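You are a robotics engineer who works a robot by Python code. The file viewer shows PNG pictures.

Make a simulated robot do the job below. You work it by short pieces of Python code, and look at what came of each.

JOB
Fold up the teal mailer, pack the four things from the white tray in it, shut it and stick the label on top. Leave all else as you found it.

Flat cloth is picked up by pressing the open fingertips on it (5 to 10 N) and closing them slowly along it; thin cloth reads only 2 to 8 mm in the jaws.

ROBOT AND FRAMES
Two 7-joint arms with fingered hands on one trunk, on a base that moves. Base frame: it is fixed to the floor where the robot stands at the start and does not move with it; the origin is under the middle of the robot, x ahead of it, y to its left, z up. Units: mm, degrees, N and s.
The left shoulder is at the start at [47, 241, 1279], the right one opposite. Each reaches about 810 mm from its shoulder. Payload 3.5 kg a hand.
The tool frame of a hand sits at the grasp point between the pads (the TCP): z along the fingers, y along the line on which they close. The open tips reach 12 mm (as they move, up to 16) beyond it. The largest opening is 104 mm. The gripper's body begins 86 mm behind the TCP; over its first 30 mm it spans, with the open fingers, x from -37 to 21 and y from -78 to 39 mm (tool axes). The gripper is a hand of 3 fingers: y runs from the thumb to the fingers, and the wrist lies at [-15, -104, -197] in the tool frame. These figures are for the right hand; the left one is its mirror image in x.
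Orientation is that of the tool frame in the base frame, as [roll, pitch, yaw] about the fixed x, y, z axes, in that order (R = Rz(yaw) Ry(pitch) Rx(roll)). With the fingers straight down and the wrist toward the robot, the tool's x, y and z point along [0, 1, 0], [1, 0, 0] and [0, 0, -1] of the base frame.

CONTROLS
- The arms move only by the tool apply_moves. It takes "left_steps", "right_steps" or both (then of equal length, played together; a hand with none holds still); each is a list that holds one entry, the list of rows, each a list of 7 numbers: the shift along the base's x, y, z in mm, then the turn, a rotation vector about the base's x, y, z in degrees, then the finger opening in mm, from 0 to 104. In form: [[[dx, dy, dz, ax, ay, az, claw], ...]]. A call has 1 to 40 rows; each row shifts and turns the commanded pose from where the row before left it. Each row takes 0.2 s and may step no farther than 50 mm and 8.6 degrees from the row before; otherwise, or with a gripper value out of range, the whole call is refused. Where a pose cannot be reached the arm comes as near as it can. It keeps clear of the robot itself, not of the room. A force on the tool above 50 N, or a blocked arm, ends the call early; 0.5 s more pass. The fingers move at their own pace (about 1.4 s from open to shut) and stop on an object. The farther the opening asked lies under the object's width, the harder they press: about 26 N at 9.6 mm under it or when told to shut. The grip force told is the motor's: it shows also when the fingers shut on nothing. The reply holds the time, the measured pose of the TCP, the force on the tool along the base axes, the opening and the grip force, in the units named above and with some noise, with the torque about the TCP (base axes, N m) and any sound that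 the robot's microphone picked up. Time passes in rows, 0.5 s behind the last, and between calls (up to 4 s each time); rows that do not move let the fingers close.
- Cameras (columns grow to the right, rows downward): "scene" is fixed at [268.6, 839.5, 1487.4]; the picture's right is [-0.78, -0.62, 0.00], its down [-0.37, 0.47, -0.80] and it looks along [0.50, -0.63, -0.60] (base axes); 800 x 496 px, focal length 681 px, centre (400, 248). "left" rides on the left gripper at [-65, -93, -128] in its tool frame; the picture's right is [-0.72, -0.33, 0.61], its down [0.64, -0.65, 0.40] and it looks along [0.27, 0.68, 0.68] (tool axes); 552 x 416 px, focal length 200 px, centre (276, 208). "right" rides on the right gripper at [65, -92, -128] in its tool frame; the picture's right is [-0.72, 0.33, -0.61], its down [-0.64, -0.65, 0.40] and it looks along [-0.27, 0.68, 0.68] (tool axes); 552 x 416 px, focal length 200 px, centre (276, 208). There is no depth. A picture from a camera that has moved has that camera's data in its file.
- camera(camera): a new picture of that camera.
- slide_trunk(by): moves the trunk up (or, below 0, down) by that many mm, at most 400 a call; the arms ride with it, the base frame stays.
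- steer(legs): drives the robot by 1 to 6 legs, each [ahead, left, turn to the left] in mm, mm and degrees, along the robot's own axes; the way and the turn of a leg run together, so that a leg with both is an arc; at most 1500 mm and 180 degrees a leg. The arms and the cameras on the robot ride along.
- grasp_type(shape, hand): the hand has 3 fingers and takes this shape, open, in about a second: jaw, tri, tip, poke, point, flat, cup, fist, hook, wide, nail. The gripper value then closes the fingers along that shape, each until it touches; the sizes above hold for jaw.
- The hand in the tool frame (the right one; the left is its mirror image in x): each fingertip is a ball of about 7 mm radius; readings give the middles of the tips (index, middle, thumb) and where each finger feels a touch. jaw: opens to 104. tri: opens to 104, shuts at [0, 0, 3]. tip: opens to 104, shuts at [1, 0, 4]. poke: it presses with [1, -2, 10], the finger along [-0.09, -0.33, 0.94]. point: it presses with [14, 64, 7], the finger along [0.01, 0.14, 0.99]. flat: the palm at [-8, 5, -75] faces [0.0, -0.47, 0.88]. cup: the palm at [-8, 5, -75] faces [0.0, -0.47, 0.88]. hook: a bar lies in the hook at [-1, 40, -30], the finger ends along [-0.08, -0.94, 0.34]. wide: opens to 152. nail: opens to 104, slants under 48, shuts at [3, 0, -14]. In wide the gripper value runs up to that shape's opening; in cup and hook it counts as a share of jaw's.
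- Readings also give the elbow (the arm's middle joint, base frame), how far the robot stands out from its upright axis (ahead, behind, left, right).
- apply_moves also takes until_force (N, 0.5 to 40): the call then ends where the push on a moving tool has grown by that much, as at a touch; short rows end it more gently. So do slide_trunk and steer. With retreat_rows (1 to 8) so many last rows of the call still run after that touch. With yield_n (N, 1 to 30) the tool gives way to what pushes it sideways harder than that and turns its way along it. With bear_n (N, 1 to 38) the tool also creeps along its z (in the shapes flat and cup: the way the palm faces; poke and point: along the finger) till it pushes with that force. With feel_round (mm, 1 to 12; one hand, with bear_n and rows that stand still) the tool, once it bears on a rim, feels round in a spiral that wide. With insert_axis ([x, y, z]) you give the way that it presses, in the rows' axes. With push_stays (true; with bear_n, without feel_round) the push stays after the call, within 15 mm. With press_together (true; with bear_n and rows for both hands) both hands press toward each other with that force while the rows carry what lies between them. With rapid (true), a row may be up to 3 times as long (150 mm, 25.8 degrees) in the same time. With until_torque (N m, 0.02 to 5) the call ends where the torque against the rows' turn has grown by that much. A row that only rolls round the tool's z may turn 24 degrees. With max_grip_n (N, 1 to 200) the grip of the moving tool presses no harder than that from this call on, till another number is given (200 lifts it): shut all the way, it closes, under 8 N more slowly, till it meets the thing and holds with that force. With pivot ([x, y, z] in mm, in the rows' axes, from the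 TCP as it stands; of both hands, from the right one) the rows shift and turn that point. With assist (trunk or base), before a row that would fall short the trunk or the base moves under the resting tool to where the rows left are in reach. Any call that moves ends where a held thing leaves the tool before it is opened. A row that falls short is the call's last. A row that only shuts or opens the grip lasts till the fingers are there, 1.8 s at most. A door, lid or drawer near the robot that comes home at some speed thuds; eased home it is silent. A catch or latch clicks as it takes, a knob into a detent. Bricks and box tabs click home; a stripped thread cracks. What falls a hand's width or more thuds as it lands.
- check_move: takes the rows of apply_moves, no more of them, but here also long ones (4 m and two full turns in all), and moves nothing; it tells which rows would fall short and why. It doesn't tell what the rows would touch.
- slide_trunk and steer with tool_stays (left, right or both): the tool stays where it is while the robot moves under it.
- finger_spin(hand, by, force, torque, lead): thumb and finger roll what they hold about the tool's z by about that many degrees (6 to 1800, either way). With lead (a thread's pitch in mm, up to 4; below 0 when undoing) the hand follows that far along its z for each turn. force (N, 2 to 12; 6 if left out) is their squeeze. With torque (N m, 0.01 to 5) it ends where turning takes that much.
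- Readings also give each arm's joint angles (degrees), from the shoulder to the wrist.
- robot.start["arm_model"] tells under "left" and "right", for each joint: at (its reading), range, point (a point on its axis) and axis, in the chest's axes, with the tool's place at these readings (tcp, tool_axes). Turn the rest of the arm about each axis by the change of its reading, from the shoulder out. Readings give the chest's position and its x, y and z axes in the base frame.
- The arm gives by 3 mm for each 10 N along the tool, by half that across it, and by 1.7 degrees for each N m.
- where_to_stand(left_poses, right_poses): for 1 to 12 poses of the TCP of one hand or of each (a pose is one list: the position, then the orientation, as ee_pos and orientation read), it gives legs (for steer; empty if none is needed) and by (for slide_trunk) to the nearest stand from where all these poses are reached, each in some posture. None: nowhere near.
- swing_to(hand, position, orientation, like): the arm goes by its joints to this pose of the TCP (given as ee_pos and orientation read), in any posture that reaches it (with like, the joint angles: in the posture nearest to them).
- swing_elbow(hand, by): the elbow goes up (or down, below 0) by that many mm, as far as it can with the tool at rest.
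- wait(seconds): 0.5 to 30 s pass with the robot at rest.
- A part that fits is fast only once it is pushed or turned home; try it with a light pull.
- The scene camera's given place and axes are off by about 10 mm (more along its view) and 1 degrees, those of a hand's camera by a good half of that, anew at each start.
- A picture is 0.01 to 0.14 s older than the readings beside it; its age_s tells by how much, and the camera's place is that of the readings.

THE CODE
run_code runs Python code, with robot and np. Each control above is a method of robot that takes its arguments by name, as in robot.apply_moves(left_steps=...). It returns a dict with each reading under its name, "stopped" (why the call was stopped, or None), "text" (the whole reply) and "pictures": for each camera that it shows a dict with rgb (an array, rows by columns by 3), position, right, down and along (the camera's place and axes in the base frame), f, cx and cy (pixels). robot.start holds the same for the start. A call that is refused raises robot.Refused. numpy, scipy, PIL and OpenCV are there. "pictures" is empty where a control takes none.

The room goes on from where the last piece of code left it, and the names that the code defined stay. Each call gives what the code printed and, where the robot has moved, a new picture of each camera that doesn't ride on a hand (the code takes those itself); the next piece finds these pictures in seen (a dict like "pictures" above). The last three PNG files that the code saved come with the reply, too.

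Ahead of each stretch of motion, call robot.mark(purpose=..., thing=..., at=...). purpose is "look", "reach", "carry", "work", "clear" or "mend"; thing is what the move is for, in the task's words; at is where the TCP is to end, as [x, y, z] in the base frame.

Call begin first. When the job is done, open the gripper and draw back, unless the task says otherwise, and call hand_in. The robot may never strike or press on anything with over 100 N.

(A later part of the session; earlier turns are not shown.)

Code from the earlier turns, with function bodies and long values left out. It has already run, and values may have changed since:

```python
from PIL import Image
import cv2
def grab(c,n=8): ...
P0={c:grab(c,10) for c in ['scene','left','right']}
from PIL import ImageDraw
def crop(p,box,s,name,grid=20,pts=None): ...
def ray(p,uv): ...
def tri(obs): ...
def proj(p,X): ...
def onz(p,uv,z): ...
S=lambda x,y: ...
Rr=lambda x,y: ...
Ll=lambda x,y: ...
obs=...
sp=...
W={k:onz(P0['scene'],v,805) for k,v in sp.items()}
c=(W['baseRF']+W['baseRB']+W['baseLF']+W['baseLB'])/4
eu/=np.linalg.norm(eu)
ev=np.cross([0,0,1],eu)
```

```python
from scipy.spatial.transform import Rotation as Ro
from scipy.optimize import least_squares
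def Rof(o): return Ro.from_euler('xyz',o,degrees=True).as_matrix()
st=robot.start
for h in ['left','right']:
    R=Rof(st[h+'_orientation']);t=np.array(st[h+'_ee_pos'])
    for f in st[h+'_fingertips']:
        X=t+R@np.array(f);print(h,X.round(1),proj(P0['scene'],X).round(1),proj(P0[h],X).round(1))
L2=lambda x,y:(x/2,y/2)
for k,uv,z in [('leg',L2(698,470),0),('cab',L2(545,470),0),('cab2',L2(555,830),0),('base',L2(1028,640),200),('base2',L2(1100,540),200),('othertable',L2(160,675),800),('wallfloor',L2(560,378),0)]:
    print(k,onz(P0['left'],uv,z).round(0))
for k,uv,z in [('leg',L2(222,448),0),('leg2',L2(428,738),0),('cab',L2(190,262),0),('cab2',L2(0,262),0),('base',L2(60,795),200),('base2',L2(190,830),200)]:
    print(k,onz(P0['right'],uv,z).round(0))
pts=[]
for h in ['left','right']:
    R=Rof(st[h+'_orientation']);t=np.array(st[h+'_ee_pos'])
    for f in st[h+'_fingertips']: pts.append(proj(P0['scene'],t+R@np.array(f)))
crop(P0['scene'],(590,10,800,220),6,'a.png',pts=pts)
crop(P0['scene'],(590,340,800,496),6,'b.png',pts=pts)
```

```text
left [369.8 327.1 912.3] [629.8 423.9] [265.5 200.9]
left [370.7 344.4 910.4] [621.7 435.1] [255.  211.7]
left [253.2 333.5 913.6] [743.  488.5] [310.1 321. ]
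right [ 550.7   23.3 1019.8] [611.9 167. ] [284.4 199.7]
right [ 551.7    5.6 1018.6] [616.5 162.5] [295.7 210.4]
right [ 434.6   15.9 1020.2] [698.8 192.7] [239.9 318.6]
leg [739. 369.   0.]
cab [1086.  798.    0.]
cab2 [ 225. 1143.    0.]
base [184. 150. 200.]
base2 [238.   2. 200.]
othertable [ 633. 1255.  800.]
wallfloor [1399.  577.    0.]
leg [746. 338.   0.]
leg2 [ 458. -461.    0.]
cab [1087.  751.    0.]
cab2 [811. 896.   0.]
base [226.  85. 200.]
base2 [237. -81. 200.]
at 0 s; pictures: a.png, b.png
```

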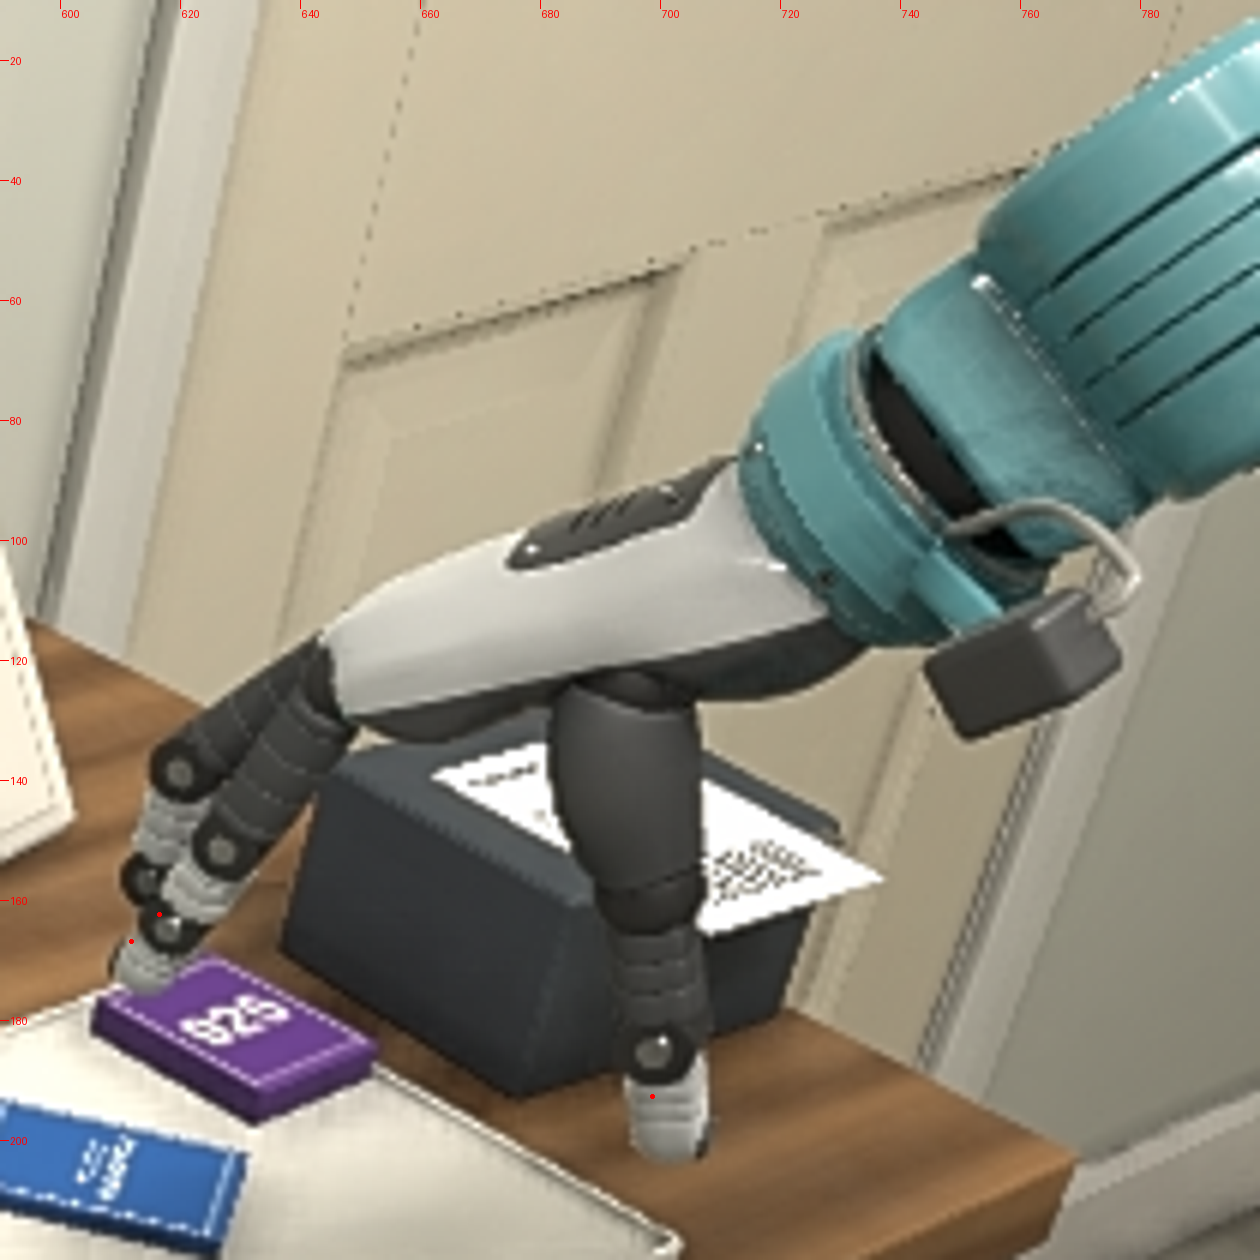

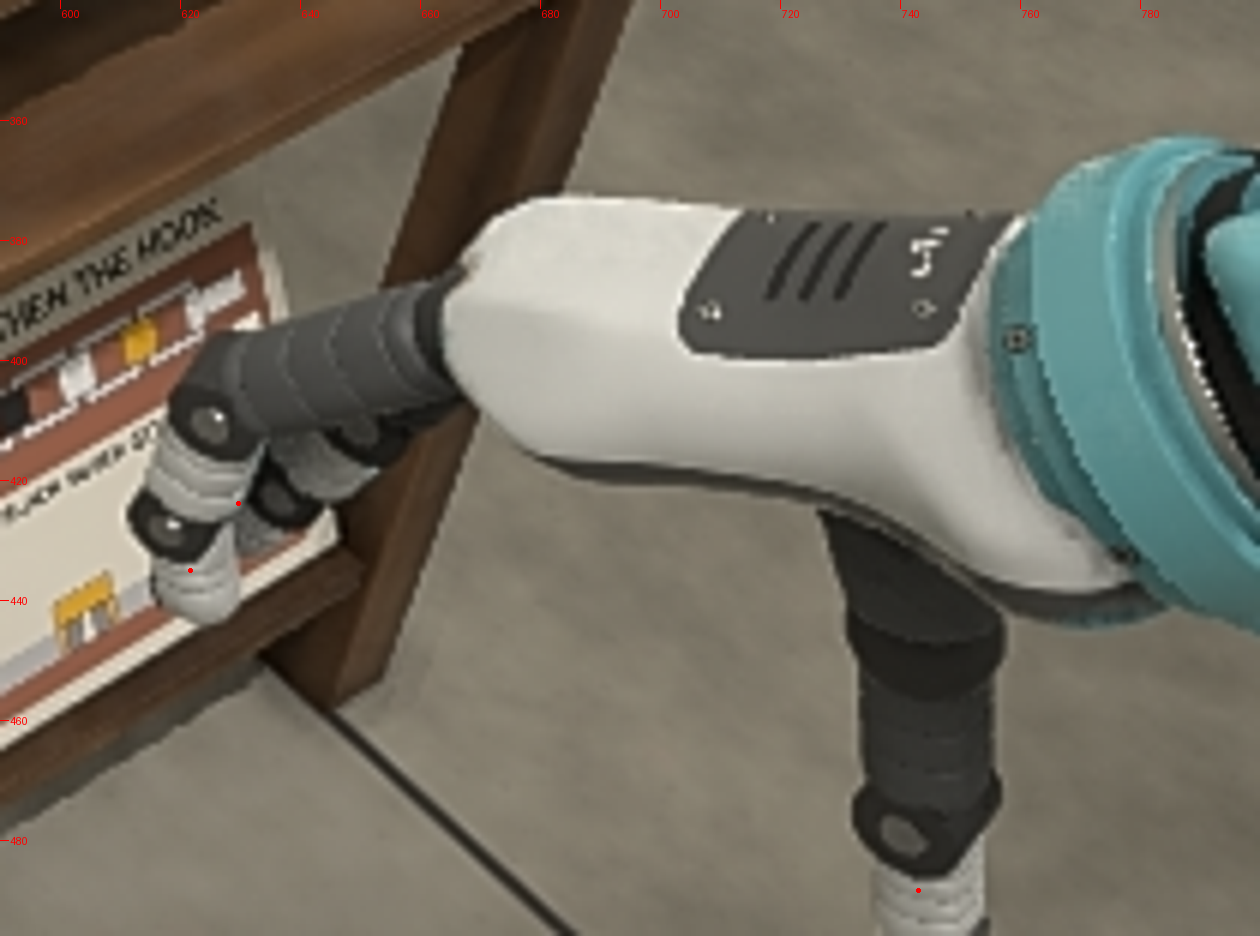

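```python
crop(P0['left'],(220,170,340,360),6,'a.png',pts=[(265.5,200.9),(255,211.7),(310.1,321)])
crop(P0['right'],(215,170,335,360),6,'b.png',pts=[(284.4,199.7),(295.7,210.4),(239.9,318.6)])
def corr(p,d):
    # d: 3 shifts + 3 rotations(deg) in the camera's own axes
    A=np.stack([p['right'],p['down'],p['along']],1)
    U,_,Vt=np.linalg.svd(A);A=U@Vt
    q=dict(p);q['position']=np.array(p['position'])+A@d[:3]
    B=A@Ro.from_rotvec(np.radians(d[3:6])).as_matrix()
    q['right'],q['down'],q['along']=B[:,0],B[:,1],B[:,2]
    return q
names=list(obs.keys())
extra={'cardL':((464,218),(556/2,372/2),(676/2,20/2)),'trayFL':((583,271.5),(236.5,255),(826/2,14/2))}
tipobs=[('right',0,(614,170.5)),('right',2,(701.5,197.5)),('left',1,(623,437.5)),('left',0,(632.5,427))]
sym=[('slotRF','slotLF'),('slotRB','slotLB'),('innerRF','innerLF'),('innerRB','innerLB'),('baseRF','baseLF'),('baseRB','baseLB'),('outRF','outLF'),('outRB','outLB'),('earFR2','earFL2'),('earBR2','earBL2'),('wingR1','wingL1'),('wingR2','wingL2'),('lidRF','lidLF'),('lidRB','lidLB'),('frontRtop','frontLtop')]
def res(x,verbose=False):
    cs=[corr(P0['scene'],x[0:6]),corr(P0['right'],x[6:12]),corr(P0['left'],x[12:18])]
    z=x[18];r=[]
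    for i,k in enumerate(names):
        X=np.array([x[22+2*i],x[23+2*i],z-(2.5 if k=='tableLB' else 0)])
        for c_,uv in zip(cs,obs[k]):
            if uv is not None: r+=list((proj(c_,X)-uv)/0.5)
    for h,i,uv in tipobs:
        X=np.array(st[h+'_ee_pos'])+Rof(st[h+'_orientation'])@np.array(st[h+'_fingertips'][i])
        r+=list((proj(cs[0],X)-uv)/2.0)
    a=np.radians(x[21]);ev=np.array([np.cos(a),np.sin(a),0]);eu=np.array([ev[1],-ev[0],0]);c=np.array([x[19],x[20],z])
    B={k:np.array([(onz(cs[0],v,z)-c)@eu,(onz(cs[0],v,z)-c)@ev]) for k,v in sp.items()}
    for a_,b_ in sym: r+=[(B[a_][0]+B[b_][0])/1.5,(B[a_][1]-B[b_][1])/1.0]
    for a_,b_ in [('baseRF','baseRB'),('baseLF','baseLB'),('innerRF','innerRB'),('innerLF','innerLB'),('outRF','outRB'),('outLF','outLB')]:
        r+=[(B[a_][0]-B[b_][0])/1.0,(B[a_][1]+B[b_][1])/1.0]
    r+=list(x[0:6]/np.array([6,6,12,.6,.6,.6]))+list(x[6:12]/np.array([3.5,3.5,5,.4,.4,.4]))+list(x[12:18]/np.array([3.5,3.5,5,.4,.4,.4]))
    if verbose: return B,cs,c,eu,ev
    return np.array(r)
x0=np.r_[np.zeros(18),805,847,351,-52,np.concatenate([onz(P0['scene'],obs[k][0],805)[:2] for k in names])]
sol=least_squares(res,x0,loss='soft_l1')
print(sol.cost,sol.x[:22].round(2))
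cov=np.linalg.inv(sol.jac.T@sol.jac);print(np.sqrt(np.diag(cov))[:22].round(2))
B,cs,c0,eu0,ev0=res(sol.x,True)
for k,v in B.items(): print(k,v.round(1),onz(cs[0],sp[k],sol.x[18]).round(0))
print(res(sol.x)[:90].round(1))
```

```text
15.122968819970124 [-6.8700e+00  9.7000e-01 -2.1500e+00  2.1000e-01  2.0000e-01 -5.7000e-01
 -3.7300e+00 -1.2200e+00 -2.7100e+00  5.3000e-01 -9.2000e-01 -9.0000e-02
  4.8000e+00  1.2100e+00  8.9900e+00  9.0000e-02  1.5000e-01  3.5000e-01
  8.0526e+02  8.4953e+02  3.5174e+02 -5.1360e+01]
[3.64 3.8  5.77 0.23 0.22 0.16 3.66 2.88 3.53 0.24 0.28 0.23 4.08 2.11
 3.25 0.21 0.2  0.24 4.05 4.84 3.61 0.26]
baseRF [107.7 -67.2] [723. 337. 805.]
baseRB [107.   67.3] [808. 232. 805.]
baseLF [-107.3  -66.7] [892. 471. 805.]
baseLB [-108.2   66.9] [976. 367. 805.]
frontRtop [ 105.7 -138.2] [681. 394. 805.]
frontLtop [-105.1 -136.9] [846. 524. 805.]
notchR [  11.2 -138.5] [754. 453. 805.]
notchL [ -10.4 -138.3] [771. 466. 805.]
notch [   0.  -128.2] [769. 452. 805.]
earFR1 [167.3 -70.8] [675. 303. 805.]
earFR2 [ 166.6 -120.4] [644. 342. 805.]
earFR3 [ 143.7 -134.2] [653. 367. 805.]
earFL1 [-166.9  -70.9] [936. 511. 805.]
earFL2 [-166.7 -121.1] [904. 550. 805.]
earFL3 [-140.8 -134.8] [875. 545. 805.]
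outRF [181.  -67.2] [666. 291. 805.]
outRB [181.3  66.6] [750. 187. 805.]
rollRF [187.8 -62.2] [664. 283. 805.]
rollRB [187.8  63.1] [742. 185. 805.]
innerRF [258.1 -60.7] [610. 238. 805.]
innerRB [258.6  61.2] [686. 142. 805.]
outLF [-181.4  -67.2] [949. 518. 805.]
outLB [-181.    66.4] [1032.  413.  805.]
innerLF [-258.   -60.4] [1013.  560.  805.]
innerLB [-258.   61.] [1089.  465.  805.]
backRtop [102.9 139.8] [856. 178. 805.]
backLtop [-104.   139.7] [1018.  308.  805.]
earBR1 [166.5  71.2] [764. 192. 805.]
earBR2 [167.1 121. ] [795. 153. 805.]
earBR3 [141.9 135.1] [823. 158. 805.]
earBL1 [-165.4   70.9] [1023.  400.  805.]
earBL2 [-166.8  120.8] [1055.  362.  805.]
lidRB [ 97.6 141.1] [861. 181. 805.]
lidLB [-97.1 141.9] [1014.  302.  805.]
lidRF [ 96.3 266.6] [941.  83. 805.]
lidLF [-97.4 267. ] [1092.  204.  805.]
wingR1 [160.6 238.7] [873.  65. 805.]
wingR2 [160.4 199. ] [849.  96. 805.]
wingL1 [-160.6  239.9] [1125.  265.  805.]
wingL2 [-160.1  198.5] [1098.  297.  805.]
tuckR0 [ 91.8 268.9] [946.  84. 805.]
tuckL0 [-91.  268.8] [1088.  199.  805.]
tuckR1 [ 75.2 333.9] [999.  44. 805.]
tuckL1 [-81.4 334.4] [1122.  141.  805.]
slotRF [101.4 -34.3] [749. 315. 805.]
slotRB [101.6  35.9] [793. 260. 805.]
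slotLF [-101.9  -34. ] [908. 442. 805.]
slotLB [-101.6   35.7] [951. 387. 805.]
tabRF [260.1 -34.6] [625. 216. 805.]
tabRB [260.3  35.5] [668. 162. 805.]
tableLB [-334.7  227.5] [1253.  383.  805.]
tableLF [ -45.5 -228.9] [742. 559. 805.]
tableRF [833.6 331.3] [ 405. -428.  805.]
tableF1 [292.5 -14.8] [612. 181. 805.]
cardL [260.5 270.5] [815. -22. 805.]
cardR [576.5 550.4] [ 743. -438.  805.]
cardbackL [133.3 408.2] [1000.  -50.  805.]
trayFL [442.4 120.3] [579. -18. 805.]
trayFR [698.6 278.6] [ 478. -302.  805.]
trayBL [338.1 288.2] [765. -84. 805.]
[ 0.   0.   0.1 -0.1  0.2  0.1 -0.1  0.5  0.5  0.2  0.1  0.2 -0.1  0.3
  0.3  0.2  0.5  0.3 -0.2 -0.1 -0.3  0.5  0.1  0.1  0.6 -0.5 -0.1 -0.2
 -1.   0.1 -0.1  0.1 -0.  -0.4  0.6 -0.1  0.   0.  -0.1 -0.1  0.1  0.3
  0.4 -0.3 -0.5 -0.4  0.2 -0.3 -0.2 -0.6 -0.4 -0.3 -0.3 -0.3 -0.7  0.3
  0.8 -0.3 -0.1 -0.2 -0.4  0.6 -0.3 -0.2  0.4 -0.1  0.4 -0.7 -0.   0.4
 -0.2 -0.2 -0.2  0.3  0.3  0.2  0.2  0.4 -0.3  0.1  0.2  0.4 -0.5  0.1
 -0.3 -0.2 -0.   0.2  0.1 -0.3]
at 0 s; pictures: a.png, b.png
```

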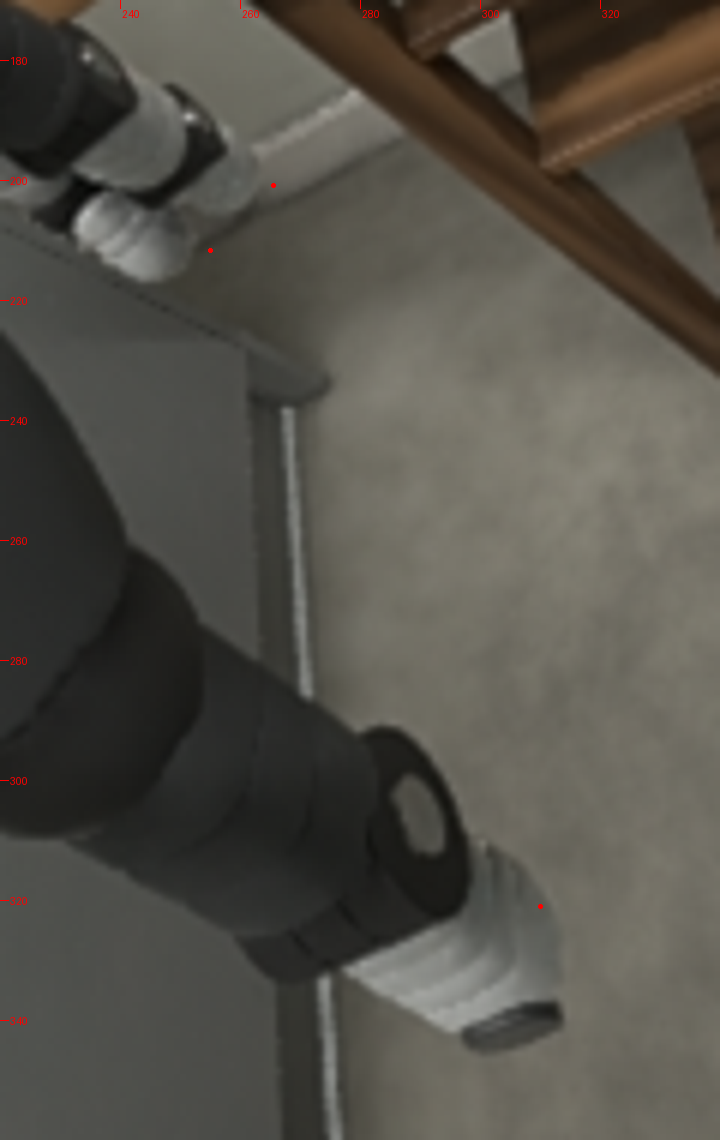

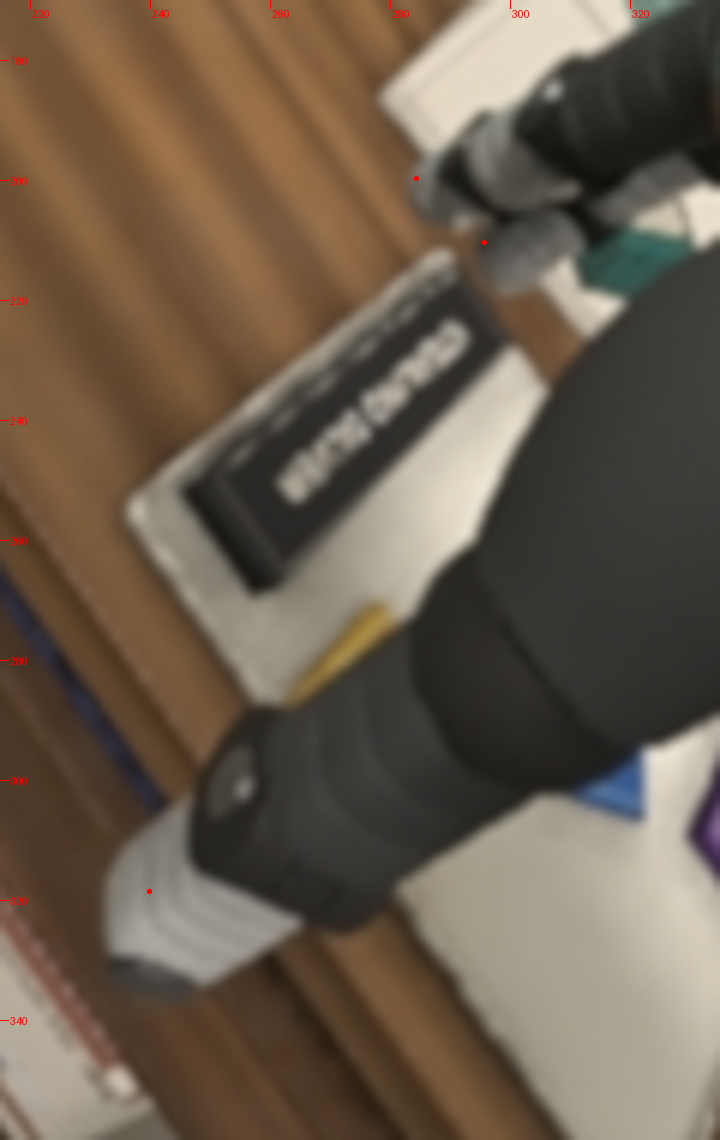

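```python
htips=[('left',0,(257,199)),('left',1,(245.5,211.5)),('left',2,(303,328)),('right',0,(289.5,202)),('right',1,(300,213)),('right',2,(243,324.5))]
def res2(x):
    r=list(res(x))
    cs={'right':corr(P0['right'],x[6:12]),'left':corr(P0['left'],x[12:18])}
    for h,i,uv in htips:
        X=np.array(st[h+'_ee_pos'])+Rof(st[h+'_orientation'])@np.array(st[h+'_fingertips'][i])
        r+=list((proj(cs[h],X)-uv)/2.0)
    return np.array(r)
sol=least_squares(res2,sol.x,loss='soft_l1')
np.set_printoptions(suppress=True,linewidth=160)
print(sol.cost,sol.x[:22].round(2),res2(sol.x)[-12:].round(1))
CAL={'scene':sol.x[0:6].copy(),'right':sol.x[6:12].copy(),'left':sol.x[12:18].copy()}
B,cs,c0,eu0,ev0=res(sol.x,True)
for k in ['tableLB','tableLF','tableRF','tableF1','cardL','cardR','cardbackL','trayFL','trayFR','trayBL']: print(k,onz(cs[0],sp[k],sol.x[18]-2.5).round(0))
AM=st['arm_model']
def rot(a,deg): return Ro.from_rotvec(np.array(a,float)/np.linalg.norm(a)*np.radians(deg)).as_matrix()
def fk(h,q):
    m=AM[h];R=np.eye(3);t=np.zeros(3);pts=[];ax=[]
    for i in range(7):
        p=np.array(m['point'][i]);a=np.array(m['axis'][i])
        pts.append(R@p+t);ax.append(R@a)
        Ri=rot(a,q[i]-m['at'][i]);t=R@(p-Ri@p)+t;R=R@Ri
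    return R@np.array(m['tcp'])+t,R@np.array(m['tool_axes']).T,np.array(pts),np.array(ax)
for h in ['left','right']:
    p,R,pts,ax=fk(h,AM[h]['at'])
    print(h,(R.T@(pts-p).T).T.round(0), np.linalg.norm(pts[3]-pts[1]),np.linalg.norm(pts[5]-pts[3]))
    print(fk(h,[0]*7)[2].round(0))
```

```text
17.678196502376036 [ -7.38   0.48  -4.44   0.19   0.13  -0.62  -0.8   -0.75   0.23   0.57  -1.09  -0.18   6.58   1.06   9.38   0.06   0.14   0.3  802.53 853.12 351.43 -51.27] [ 0.4  0.4  0.8 -0.1 -0.6  0.1 -0.2  0.2  0.2  0.1  0.7 -1.2]
tableLB [1262.  382.  800.]
tableLF [746. 559. 800.]
tableRF [ 408. -438.  800.]
tableF1 [615. 177. 800.]
cardL [821. -28. 800.]
cardR [ 749. -448.  800.]
cardbackL [1008.  -56.  800.]
trayFL [583. -25. 800.]
trayFR [ 481. -311.  800.]
trayBL [771. -91. 800.]
left [[-160. -265. -364.]
 [ -93. -265. -364.]
 [ -36. -303. -305.]
 [ 103. -367. -157.]
 [  86. -275. -155.]
 [  15. -104. -197.]
 [  15.  -71. -153.]] 302.9590896474308 279.8416337859683
[[  20.  174.    0.]
 [  20.  240.    0.]
 [  20.  241.  -90.]
 [  49.  240. -302.]
 [  20.  240. -391.]
 [  20.  240. -580.]
 [  20.  240. -635.]]
right [[-190. -446. -257.]
 [-257. -446. -257.]
 [-275. -360. -232.]
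 [-290. -155. -177.]
 [-203. -120. -179.]
 [ -15. -104. -197.]
 [ -15.  -71. -153.]] 302.9595517556758 279.85297925875295
[[  20. -174.    0.]
 [  20. -240.    0.]
 [  20. -240.  -90.]
 [  49. -241. -302.]
 [  20. -241. -391.]
 [  20. -240. -580.]
 [  20. -240. -635.]]
at 0 s; pictures: none, as the robot has not moved
```

```python
def RH(head,pitch=0,roll=0):
    # tool y along heading, fingers down; pitch>0 swings the fingers forward; roll about the heading axis
    R0=np.array([[0,1,0],[1,0,0],[0,0,-1.]])
    return rot([0,0,1],head)@rot([1,0,0],roll)@rot([0,1,0],-pitch)@R0
def eul(R): return Ro.from_matrix(R).as_euler('xyz',degrees=True).round(2).tolist()
last=dict(st)
def pose(h,r=None):
    r=r or last
    return np.array(r[h+'_ee_pos'],float),Rof(r[h+'_orientation'])
def longrow(p0,R0,p1,R1,g):
    return list(map(float,np.r_[np.array(p1)-p0,Ro.from_matrix(R1@R0.T).as_rotvec(degrees=True),g]))
p,R=pose('left')
rows=[longrow(p,R,[330,250,800],RH(-90),104)]+[[0,-50,0,0,0,0,104]]*5+[[-30,0,0,0,0,0,104]]*9
print(robot.check_move(left_steps=[rows])['text'])
print(robot.where_to_stand(right_poses=[[822,326,812]+eul(RH(35)),[770,360,812]+eul(RH(-15))],left_poses=[[675,480,800]+eul(RH(-60)),[830,340,812]+eul(RH(-105))])['text'])
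```

```text
left hand would fall short: row 14, 15 (row 14: the arm would meet the robot's body; short by 30.0 mm and 0.0 degrees; no clear posture reaches the last pose from here; it does with the base -100.0 mm ahead and 0.0 to the left; it does with the tool turned by [0.0, 15.0, 0.0] degrees about the base axes; with assist the robot looks for a place from which the rows are in reach)
left fingertips at the last pose, as now bent (base frame): [[54.0, -58.0, 797.0], [71.0, -59.0, 796.0], [60.0, 59.0, 798.0]]
legs: [[300.0, 225.0, 0.0]]
by: -200.0
at 0 s; pictures: scene
```

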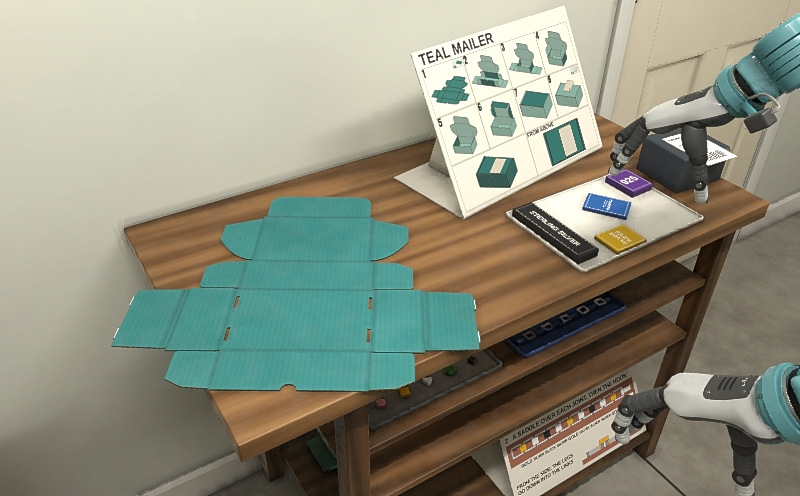

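```python
def show(r,keys=('ee_pos','orientation','ft_force','grip_width')):
    print('t',r['time_s'],'stopped',r['stopped'])
    for h in ['left','right']: print(' ',h,[r[h+'_'+k] for k in keys])
    ex=[l for l in r['text'].split('\n') if not l.startswith(('left_','right_','time_s','trunk travel','robot x','stands out','chest'))]
    if ex: print('  ',ex)
robot.mark(purpose='reach',thing='teal mailer',at=[822,326,812])
last=robot.slide_trunk(by=-130)
print(last['text'])
p,R=pose('left')
for z in [800,700,620]:
    rows=[longrow(p,R,[390,250,z],RH(-90),104)]+[[0,-50,0,0,0,0,104]]*5+[[-30,0,0,0,0,0,104]]*10
    print(z,robot.check_move(left_steps=[rows])['text'][:200])
```

```text
time_s: 2.1
left_ee_pos: [312.0, 333.6, 784.2]
left_orientation: [-179.6, 0.2, 90.0]
left_ft_force: [-0.2, 0.3, -0.2]
left_ft_torque: [0.0, -0.01, 0.02]
left_grip_width: 103.8
left_grip_force: 0.0
left_shape: jaw
left_fingertips: [[-6.0, 57.7, 3.0], [11.3, 58.6, 4.9], [0.4, -58.9, 1.9]]
left_joint angles: [-32.2, 35.3, 18.1, 143.9, 26.9, -66.2, 20.4]
left_elbow: [-58.5, 423.9, 951.9]
right_ee_pos: [492.4, 16.1, 894.0]
right_orientation: [-179.9, 0.0, 90.0]
right_ft_force: [-0.3, -0.5, -0.5]
right_ft_torque: [0.0, 0.01, -0.03]
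right_grip_width: 103.7
right_grip_force: 0.1
right_shape: jaw
right_fingertips: [[6.9, 58.0, 2.4], [-10.8, 59.0, 3.6], [-0.5, -58.1, 2.0]]
right_joint angles: [58.9, 3.9, -58.5, 106.4, 12.9, -109.0, 62.1]
right_elbow: [320.6, -235.3, 960.1]
trunk travel left (down, up): [-245.0, 509.0]
robot x, y, heading: [-1.7, 0.2, 0.1]
stands out: [569.0, 240.0, 495.0, 308.0]
chest position: [63.3, 1.1, 1150.8]
chest axes: [[0.9845, 0.0, -0.1756], [0.0, 1.0, 0.0001], [0.1756, -0.0001, 0.9845]]
800 left hand would fall short: row 6, 7, 8, 9, 10, 11, 12, 13, 14, 15, 16 (row 6: the arm would meet the other arm; short by 9.0 mm and 0.0 degrees; no clear posture reaches the last pose from here; it d
700 left hand would fall short: row 14, 15, 16 (row 14: the arm would meet the robot's body; short by 14.0 mm and 0.0 degrees; no clear posture reaches the last pose from here; it does with the base -100.
620 left hand would fall short: row 15, 16 (row 15: the arm would meet the robot's body; short by 24.0 mm and 0.0 degrees; no clear posture reaches the last pose from here; it does with the base -71.0 mm
at 2 s; pictures: scene
```

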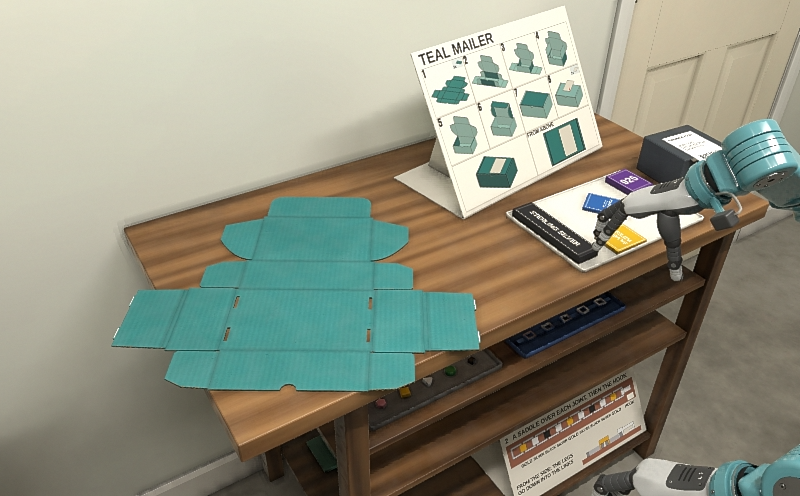

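```python
def G(c,n=5): return corr(grab(c,n),CAL[c])
P1={c:G(c,8) for c in ['scene','right']}
last=robot.steer(legs=[[280,265,0]])
print(last['text'])
P2={c:G(c,6) for c in ['scene','left','right']}
def big(p,name,s=2): Image.fromarray(p['rgb']).resize((p['rgb'].shape[1]*s,p['rgb'].shape[0]*s),Image.BICUBIC).save(name)
big(P1['right'],'a.png');big(P2['left'],'l.png');big(P2['right'],'r.png')
```

```text
time_s: 4.8
left_ee_pos: [590.3, 600.7, 782.5]
left_orientation: [-179.6, 0.2, 90.0]
left_ft_force: [-0.6, -0.4, -0.9]
left_ft_torque: [0.03, -0.03, 0.01]
left_grip_width: 103.8
left_grip_force: 0.1
left_shape: jaw
left_fingertips: [[-6.0, 57.7, 3.0], [11.3, 58.6, 4.9], [0.4, -58.9, 1.9]]
left_joint angles: [-32.1, 35.4, 18.1, 143.8, 27.0, -66.2, 20.3]
left_elbow: [216.5, 687.8, 950.4]
right_ee_pos: [768.9, 283.0, 892.7]
right_orientation: [-179.9, 0.0, 89.8]
right_ft_force: [-0.7, 0.2, -0.1]
right_ft_torque: [-0.03, 0.04, 0.0]
right_grip_width: 103.7
right_grip_force: 0.0
right_shape: jaw
right_fingertips: [[6.9, 58.0, 2.4], [-10.8, 59.0, 3.6], [-0.5, -58.1, 2.0]]
right_joint angles: [58.9, 3.9, -58.6, 106.4, 12.9, -109.0, 62.2]
right_elbow: [598.0, 28.9, 957.6]
trunk travel left (down, up): [-245.0, 509.0]
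robot x, y, heading: [273.3, 269.1, -0.1]
stands out: [569.0, 240.0, 496.0, 308.0]
chest position: [341.5, 267.0, 1150.6]
chest axes: [[0.9844, 0.0, -0.1762], [0.0, 1.0, -0.0002], [0.1762, 0.0002, 0.9844]]
at 5 s; pictures: scene, a.png, l.png, r.png
```

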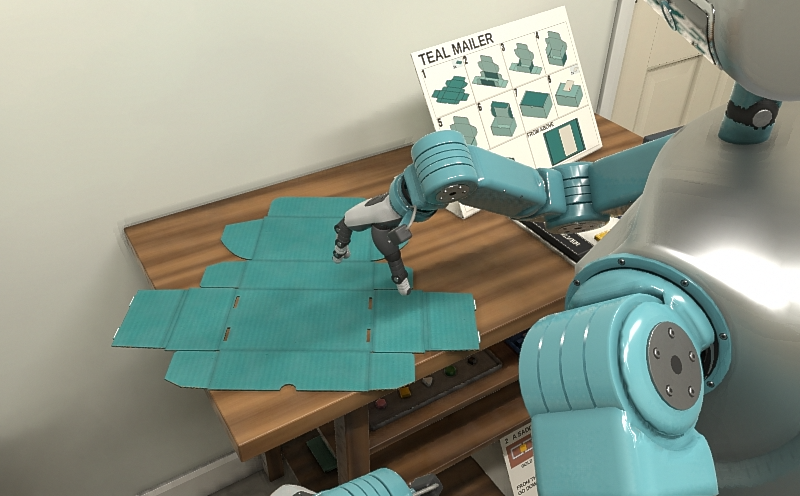

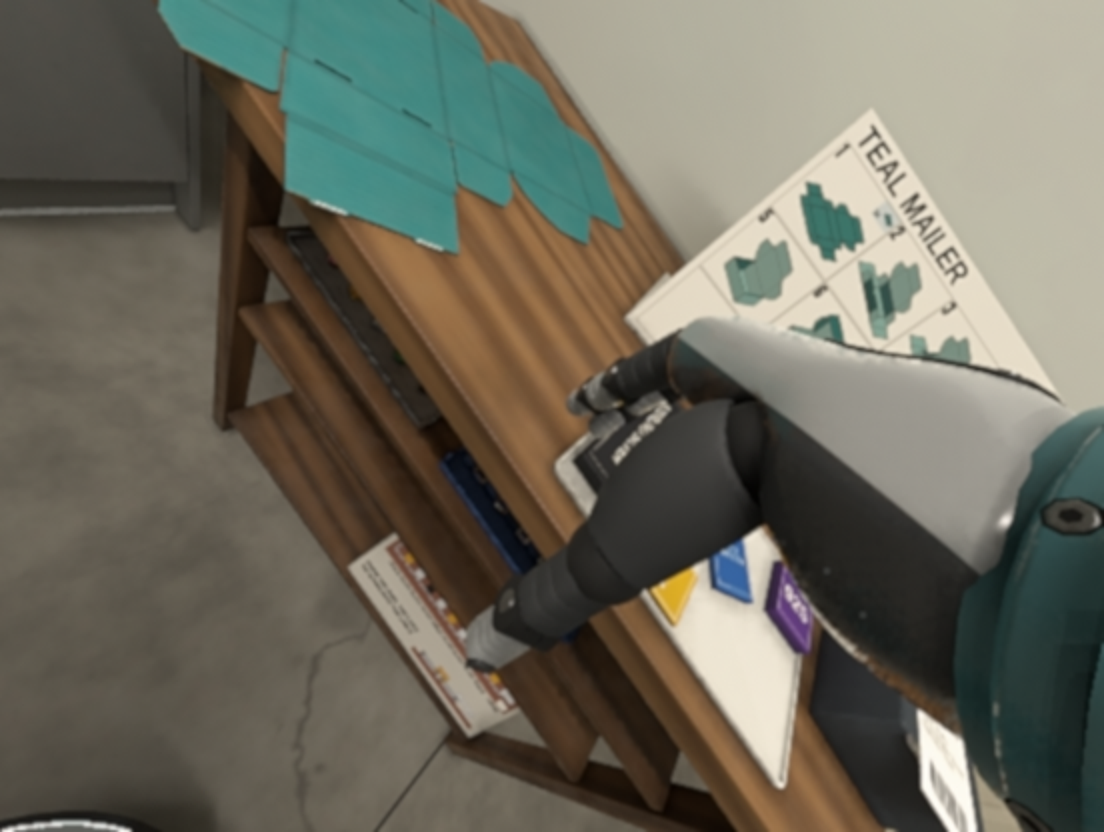

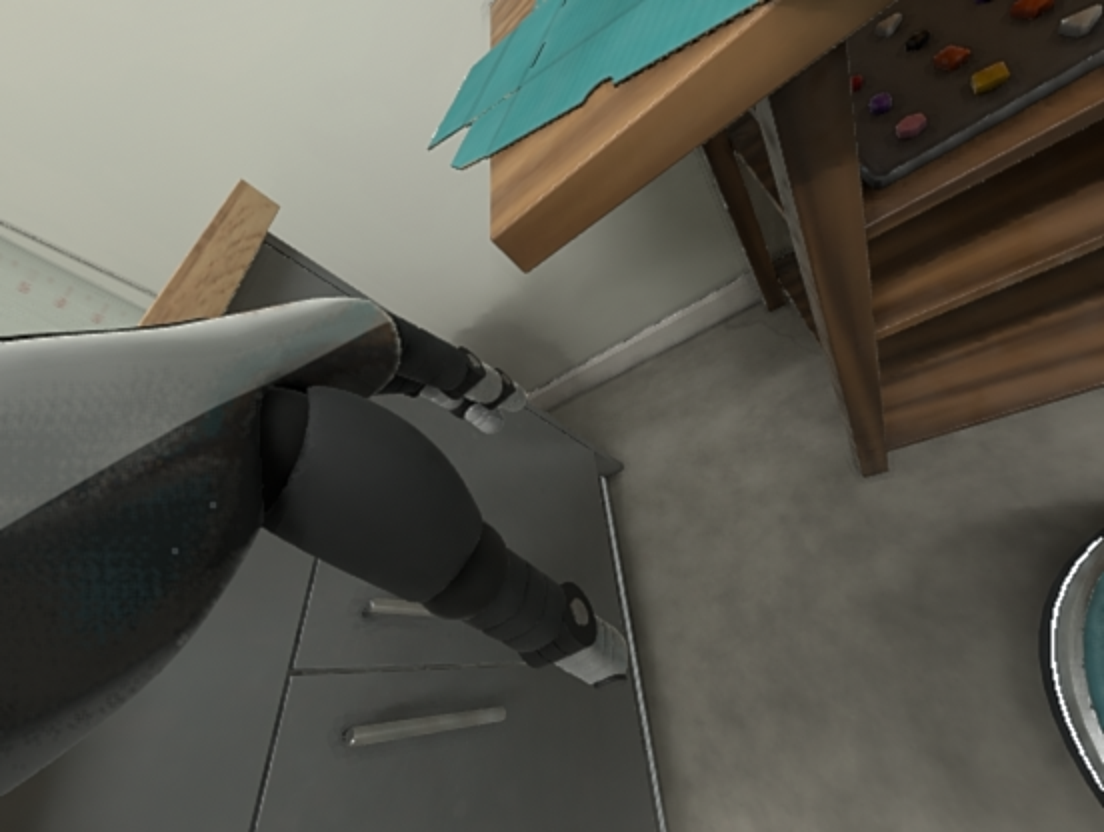

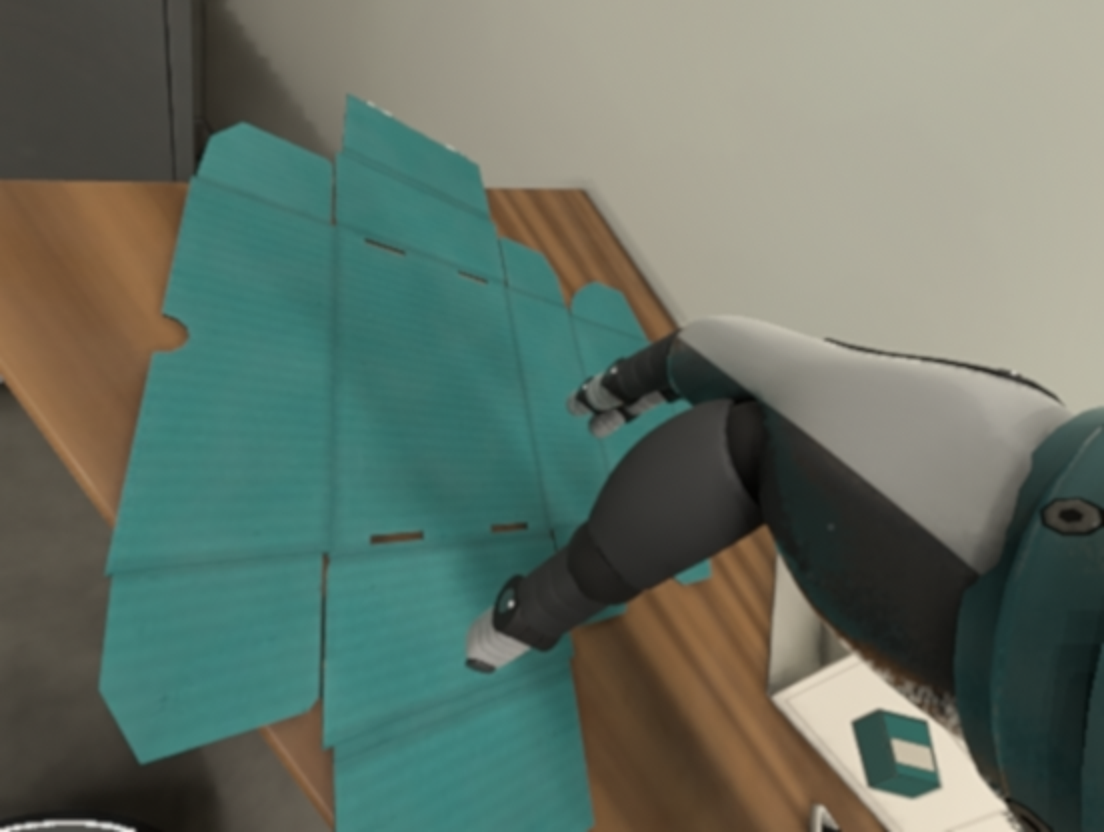

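```python
from scipy.spatial.transform import Slerp
from scipy.interpolate import CubicSpline, PchipInterpolator
def mkrows(p0,R0,g0,way,step=35,astep=7.0,smooth=True,n=None):
    # way: list of (p,R,g); returns rows on a smooth path through them
    ps=[np.array(p0,float)]+[np.array(w[0],float) for w in way];Rs=[R0]+[w[1] for w in way];gs=[g0]+[w[2] for w in way]
    d=[max(np.linalg.norm(ps[i+1]-ps[i])/step,Ro.from_matrix(Rs[i+1]@Rs[i].T).magnitude()*57.3/astep,0.05) for i in range(len(way))]
    s=np.r_[0,np.cumsum(d)];N=n or max(1,int(np.ceil(s[-1])))
    t=np.linspace(0,s[-1],N+1);t[-1]=s[-1]
    P=PchipInterpolator(s,np.array(ps))(t) if smooth and len(way)>1 else np.stack([np.interp(t,s,np.array(ps)[:,k]) for k in range(3)],1)
    RR=Slerp(s,Ro.from_matrix(Rs))(t);gg=np.interp(t,s,gs)
    return [list(map(float,np.r_[P[i+1]-P[i],(RR[i+1]*RR[i].inv()).as_rotvec(degrees=True),gg[i+1]])) for i in range(N)]
GR={'left':104,'right':104}
LOG=[]
def plan(h,way,**k):
    p,R=pose(h);return mkrows(p,R,GR[h],way,**k)
def run(left=None,right=None,quiet=False,**k):
    global last
    a={}
    if left and right:
        n=max(len(left),len(right))
        left=left+[[0]*6+[left[-1][6]]]*(n-len(left));right=right+[[0]*6+[right[-1][6]]]*(n-len(right))
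    if left: a['left_steps']=[left]
    if right: a['right_steps']=[right]
    last=robot.apply_moves(**a,**k);LOG.append(last)
    if left: GR['left']=left[-1][6]
    if right: GR['right']=right[-1][6]
    if not quiet: show(last)
    return last
def chk(left=None,right=None):
    a={}
    if left and right:
        n=max(len(left),len(right))
        left=left+[[0]*6+[left[-1][6]]]*(n-len(left));right=right+[[0]*6+[right[-1][6]]]*(n-len(right))
    if left: a['left_steps']=[left]
    if right: a['right_steps']=[right]
    t=robot.check_move(**a)['text'];print(t);return t
BOX={'c':np.array([853.1,351.4,802.5]),'a':-51.3}
def bax(b=None):
    b=b or BOX;a=np.radians(b['a']);ev=np.array([np.cos(a),np.sin(a),0]);return np.array([ev[1],-ev[0],0]),ev
def bw(u,v,z=0,b=None):
    b=b or BOX;eu,ev=bax(b);return b['c']+u*eu+v*ev+np.array([0,0,z])
def wb(X,b=None):
    b=b or BOX;eu,ev=bax(b);d=np.array(X,float)-b['c'];return np.stack([d@eu,d@ev,d[...,2]],-1)
def tips(h,r=None):
    r=r or last;p,R=pose(h,r);return np.array([p+R@np.array(f) for f in r[h+'_fingertips']])
Rr_=RH(BOX['a']+105)
tgt=bw(12,22,22)
robot.mark(purpose='reach',thing='teal mailer',at=list(map(float,bw(12,22,10))))
rows=plan('right',[(tgt+[-5,-3,25],RH(BOX['a']+98),104),(tgt,Rr_,104)])
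t=chk(right=rows)
if 'short' not in t:
    run(right=rows)
    run(right=[[0,0,-3,0,0,0,104]]*8,until_force=4)
    print(last['text'])
```

```text
every row is in reach
right fingertips at the last pose, as now bent (base frame): [[887.0, 377.0, 821.0], [902.0, 368.0, 820.0], [823.0, 279.0, 822.0]]
t 6.9 stopped None
  left [[590.5, 600.8, 782.7], [-179.6, 0.2, 90.0], [-0.8, -0.5, -0.1], 103.8]
  right [[858.9, 328.2, 825.7], [-179.8, 0.1, 143.9], [-0.2, -0.6, 0.2], 103.7]
   ["right joints allow a turn about the tool's z of: [100.0, -40.0]"]
t 8.6 stopped stopped in row 6 (right hand): the force on the tool changed by as much as was asked; the commanded pose now lies on the row's line, as far along as the tool got
  left [[590.4, 600.8, 782.7], [-179.6, 0.2, 90.0], [-0.2, 0.4, -0.1], 103.8]
  right [[858.9, 328.8, 814.1], [179.8, 0.2, 143.7], [-1.0, -1.2, 1.3], 103.7]
   ["right joints allow a turn about the tool's z of: [90.0, -40.0]", "stopped in row 6 (right hand): the force on the tool changed by as much as was asked; the commanded pose now lies on the row's line, as far along as the tool got"]
time_s: 8.6
left_ee_pos: [590.4, 600.8, 782.7]
left_orientation: [-179.6, 0.2, 90.0]
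left_ft_force: [-0.2, 0.4, -0.1]
left_ft_torque: [0.0, -0.03, 0.0]
left_grip_width: 103.8
left_grip_force: 0.0
left_shape: jaw
left_fingertips: [[-6.0, 57.7, 3.0], [11.3, 58.6, 4.9], [0.4, -58.9, 1.9]]
left_joint angles: [-32.1, 35.4, 18.2, 143.8, 27.0, -66.2, 20.3]
left_elbow: [221.6, 688.3, 949.2]
right_ee_pos: [858.9, 328.8, 814.1]
right_orientation: [179.8, 0.2, 143.7]
right_ft_force: [-1.0, -1.2, 1.3]
right_ft_torque: [0.02, -0.06, -0.02]
right_grip_width: 103.7
right_grip_force: 0.1
right_shape: jaw
right_fingertips: [[6.9, 58.0, 2.4], [-10.8, 59.0, 3.6], [-0.5, -58.1, 2.0]]
right_touch: [-, [-8.2, 61.8, 10.7], -]
right_joint angles: [66.4, 4.2, -60.4, 68.2, 49.8, -61.1, -2.1]
right_elbow: [620.0, 30.8, 992.1]
right joints allow a turn about the tool's z of: [90.0, -40.0]
trunk travel left (down, up): [-245.0, 510.0]
robot x, y, heading: [273.7, 269.4, -0.1]
stands out: [642.0, 240.0, 495.0, 313.0]
chest position: [341.6, 267.0, 1150.5]
chest axes: [[0.9844, 0.0, -0.176], [0.0, 1.0, 0.0001], [0.176, -0.0001, 0.9844]]
stopped in row 6 (right hand): the force on the tool changed by as much as was asked; the commanded pose now lies on the row's line, as far along as the tool got
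at 9 s; pictures: scene
```

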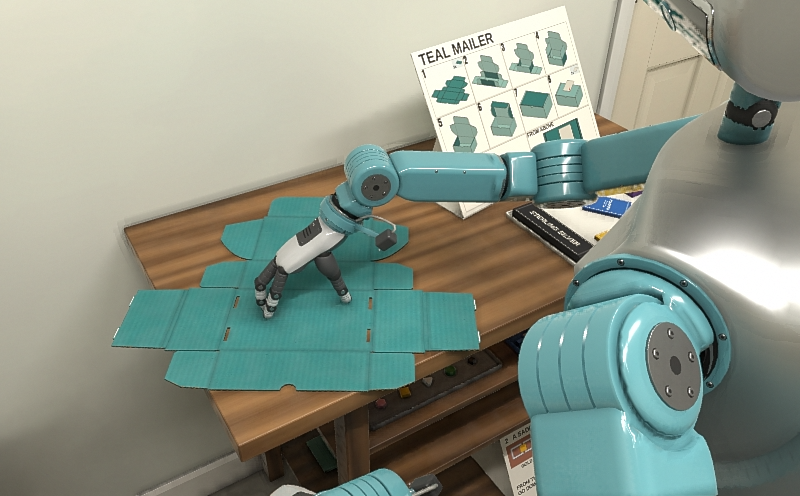

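```python
BOX['c'][2]=803.3
TC=np.array([746,559,803.3]);ef=np.array([-0.321,-0.947,0]);en=np.array([0.947,-0.321,0])
def place(l,d,a): return {'c':TC+l*ef+d*en,'a':a}
def dragrows(h,b0,b1,n,extra=None):
    p,R=pose(h);loc=wb(p,b0);out=[];pp,Rp=p,R
    for i in range(1,n+1):
        s=i/n;s=0.5*(s*s*(3-2*s))+0.5*s
        b={'c':b0['c']+(b1['c']-b0['c'])*s,'a':b0['a']+(b1['a']-b0['a'])*s}
        q=bw(*loc,b=b);Rq=rot([0,0,1],b['a']-b0['a'])@(R if extra is None else extra@R)
        out.append(longrow(pp,Rp,q,Rq,GR[h]));pp,Rp=q,Rq
    return out
B1=place(175,100,-74)
p,R=pose('right')
ex=RH(53.7,0.8)@R.T
rows=[longrow(p,R,p,ex@R,104)]+[[0,0,0,0,0,0,104]]*2+dragrows('right',BOX,B1,10)
robot.mark(purpose='work',thing='teal mailer',at=list(map(float,bw(*wb(p),b=B1))))
chk(right=rows)
run(right=rows,bear_n=8,push_stays=True)
print(last['text'])
```

```text
every row is in reach
right fingertips at the last pose, as now bent (base frame): [[827.0, 371.0, 811.0], [837.0, 357.0, 810.0], [730.0, 306.0, 811.0]]
t 11.7 stopped None
  left [[590.4, 600.9, 782.7], [-179.6, 0.2, 90.0], [-0.2, 0.3, 0.2], 103.8]
  right [[783.9, 337.5, 812.8], [178.2, -0.1, 121.4], [3.7, -1.1, 9.7], 94.9]
   ["right joints allow a turn about the tool's z of: [70.0, -100.0]"]
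time_s: 11.7
left_ee_pos: [590.4, 600.9, 782.7]
left_orientation: [-179.6, 0.2, 90.0]
left_ft_force: [-0.2, 0.3, 0.2]
left_ft_torque: [-0.02, 0.0, 0.0]
left_grip_width: 103.8
left_grip_force: 0.0
left_shape: jaw
left_fingertips: [[-6.0, 57.7, 3.0], [11.3, 58.6, 4.9], [0.4, -58.9, 1.9]]
left_joint angles: [-32.1, 35.4, 18.2, 143.8, 27.0, -66.2, 20.3]
left_elbow: [218.9, 689.5, 950.6]
right_ee_pos: [783.9, 337.5, 812.8]
right_orientation: [178.2, -0.1, 121.4]
right_ft_force: [3.7, -1.1, 9.7]
right_still pressing with: 8
right_ft_torque: [0.03, -0.18, 0.07]
right_grip_width: 94.9
right_grip_force: 0.1
right_shape: jaw
right_fingertips: [[6.9, 58.0, 2.4], [-10.7, 57.5, 3.8], [0.4, -57.8, 0.8]]
right_touch: [-, [-10.1, 60.1, 11.0], [2.6, -62.5, 8.1]]
right_joint angles: [55.0, 6.1, -63.0, 94.2, 20.8, -76.5, 37.1]
right_elbow: [582.7, 19.3, 942.5]
right joints allow a turn about the tool's z of: [70.0, -100.0]
trunk travel left (down, up): [-245.0, 510.0]
robot x, y, heading: [273.7, 269.4, -0.1]
stands out: [580.0, 240.0, 496.0, 309.0]
chest position: [341.4, 267.1, 1150.6]
chest axes: [[0.9844, 0.0, -0.1758], [0.0, 1.0, 0.0], [0.1758, 0.0, 0.9844]]
at 12 s; pictures: scene
```

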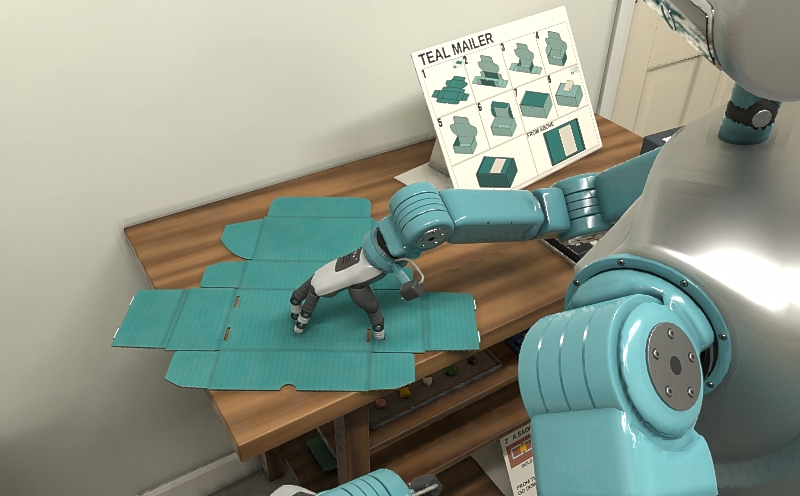

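```python
P3={c:G(c,8) for c in ['scene','left','right']}
def shift(pa,pb,box):
    a=cv2.cvtColor(pa['rgb'],cv2.COLOR_RGB2GRAY).astype(np.float32)[box[1]:box[3],box[0]:box[2]]
    b=cv2.cvtColor(pb['rgb'],cv2.COLOR_RGB2GRAY).astype(np.float32)[box[1]:box[3],box[0]:box[2]]
    W=np.eye(2,3,dtype=np.float32)
    cc,W=cv2.findTransformECC(a,b,W,cv2.MOTION_TRANSLATION,(3,100,1e-6),None,1)
    return W[:,2].round(2),round(cc,3)
for b in [(105,320,140,355),(270,375,310,400),(215,220,250,260),(460,285,490,320),(215,290,250,345),(115,215,150,250)]:
    print(b,shift(P0['scene'],P3['scene'],b))
big(P3['right'],'r.png');crop(P3['scene'],(200,220,500,410),5,'a.png')
```

```text
(105, 320, 140, 355) (array([0.  , 0.02], dtype=float32), 0.995)
(270, 375, 310, 400) (array([0.03, 0.  ], dtype=float32), 0.982)
(215, 220, 250, 260) (array([-0.01, -0.  ], dtype=float32), 0.998)
(460, 285, 490, 320) (array([0.03, 0.03], dtype=float32), 0.847)
(215, 290, 250, 345) (array([-0.  ,  0.01], dtype=float32), 0.976)
(115, 215, 150, 250) (array([-0.03, -0.01], dtype=float32), 1.0)
at 19 s; pictures: r.png, a.png
```

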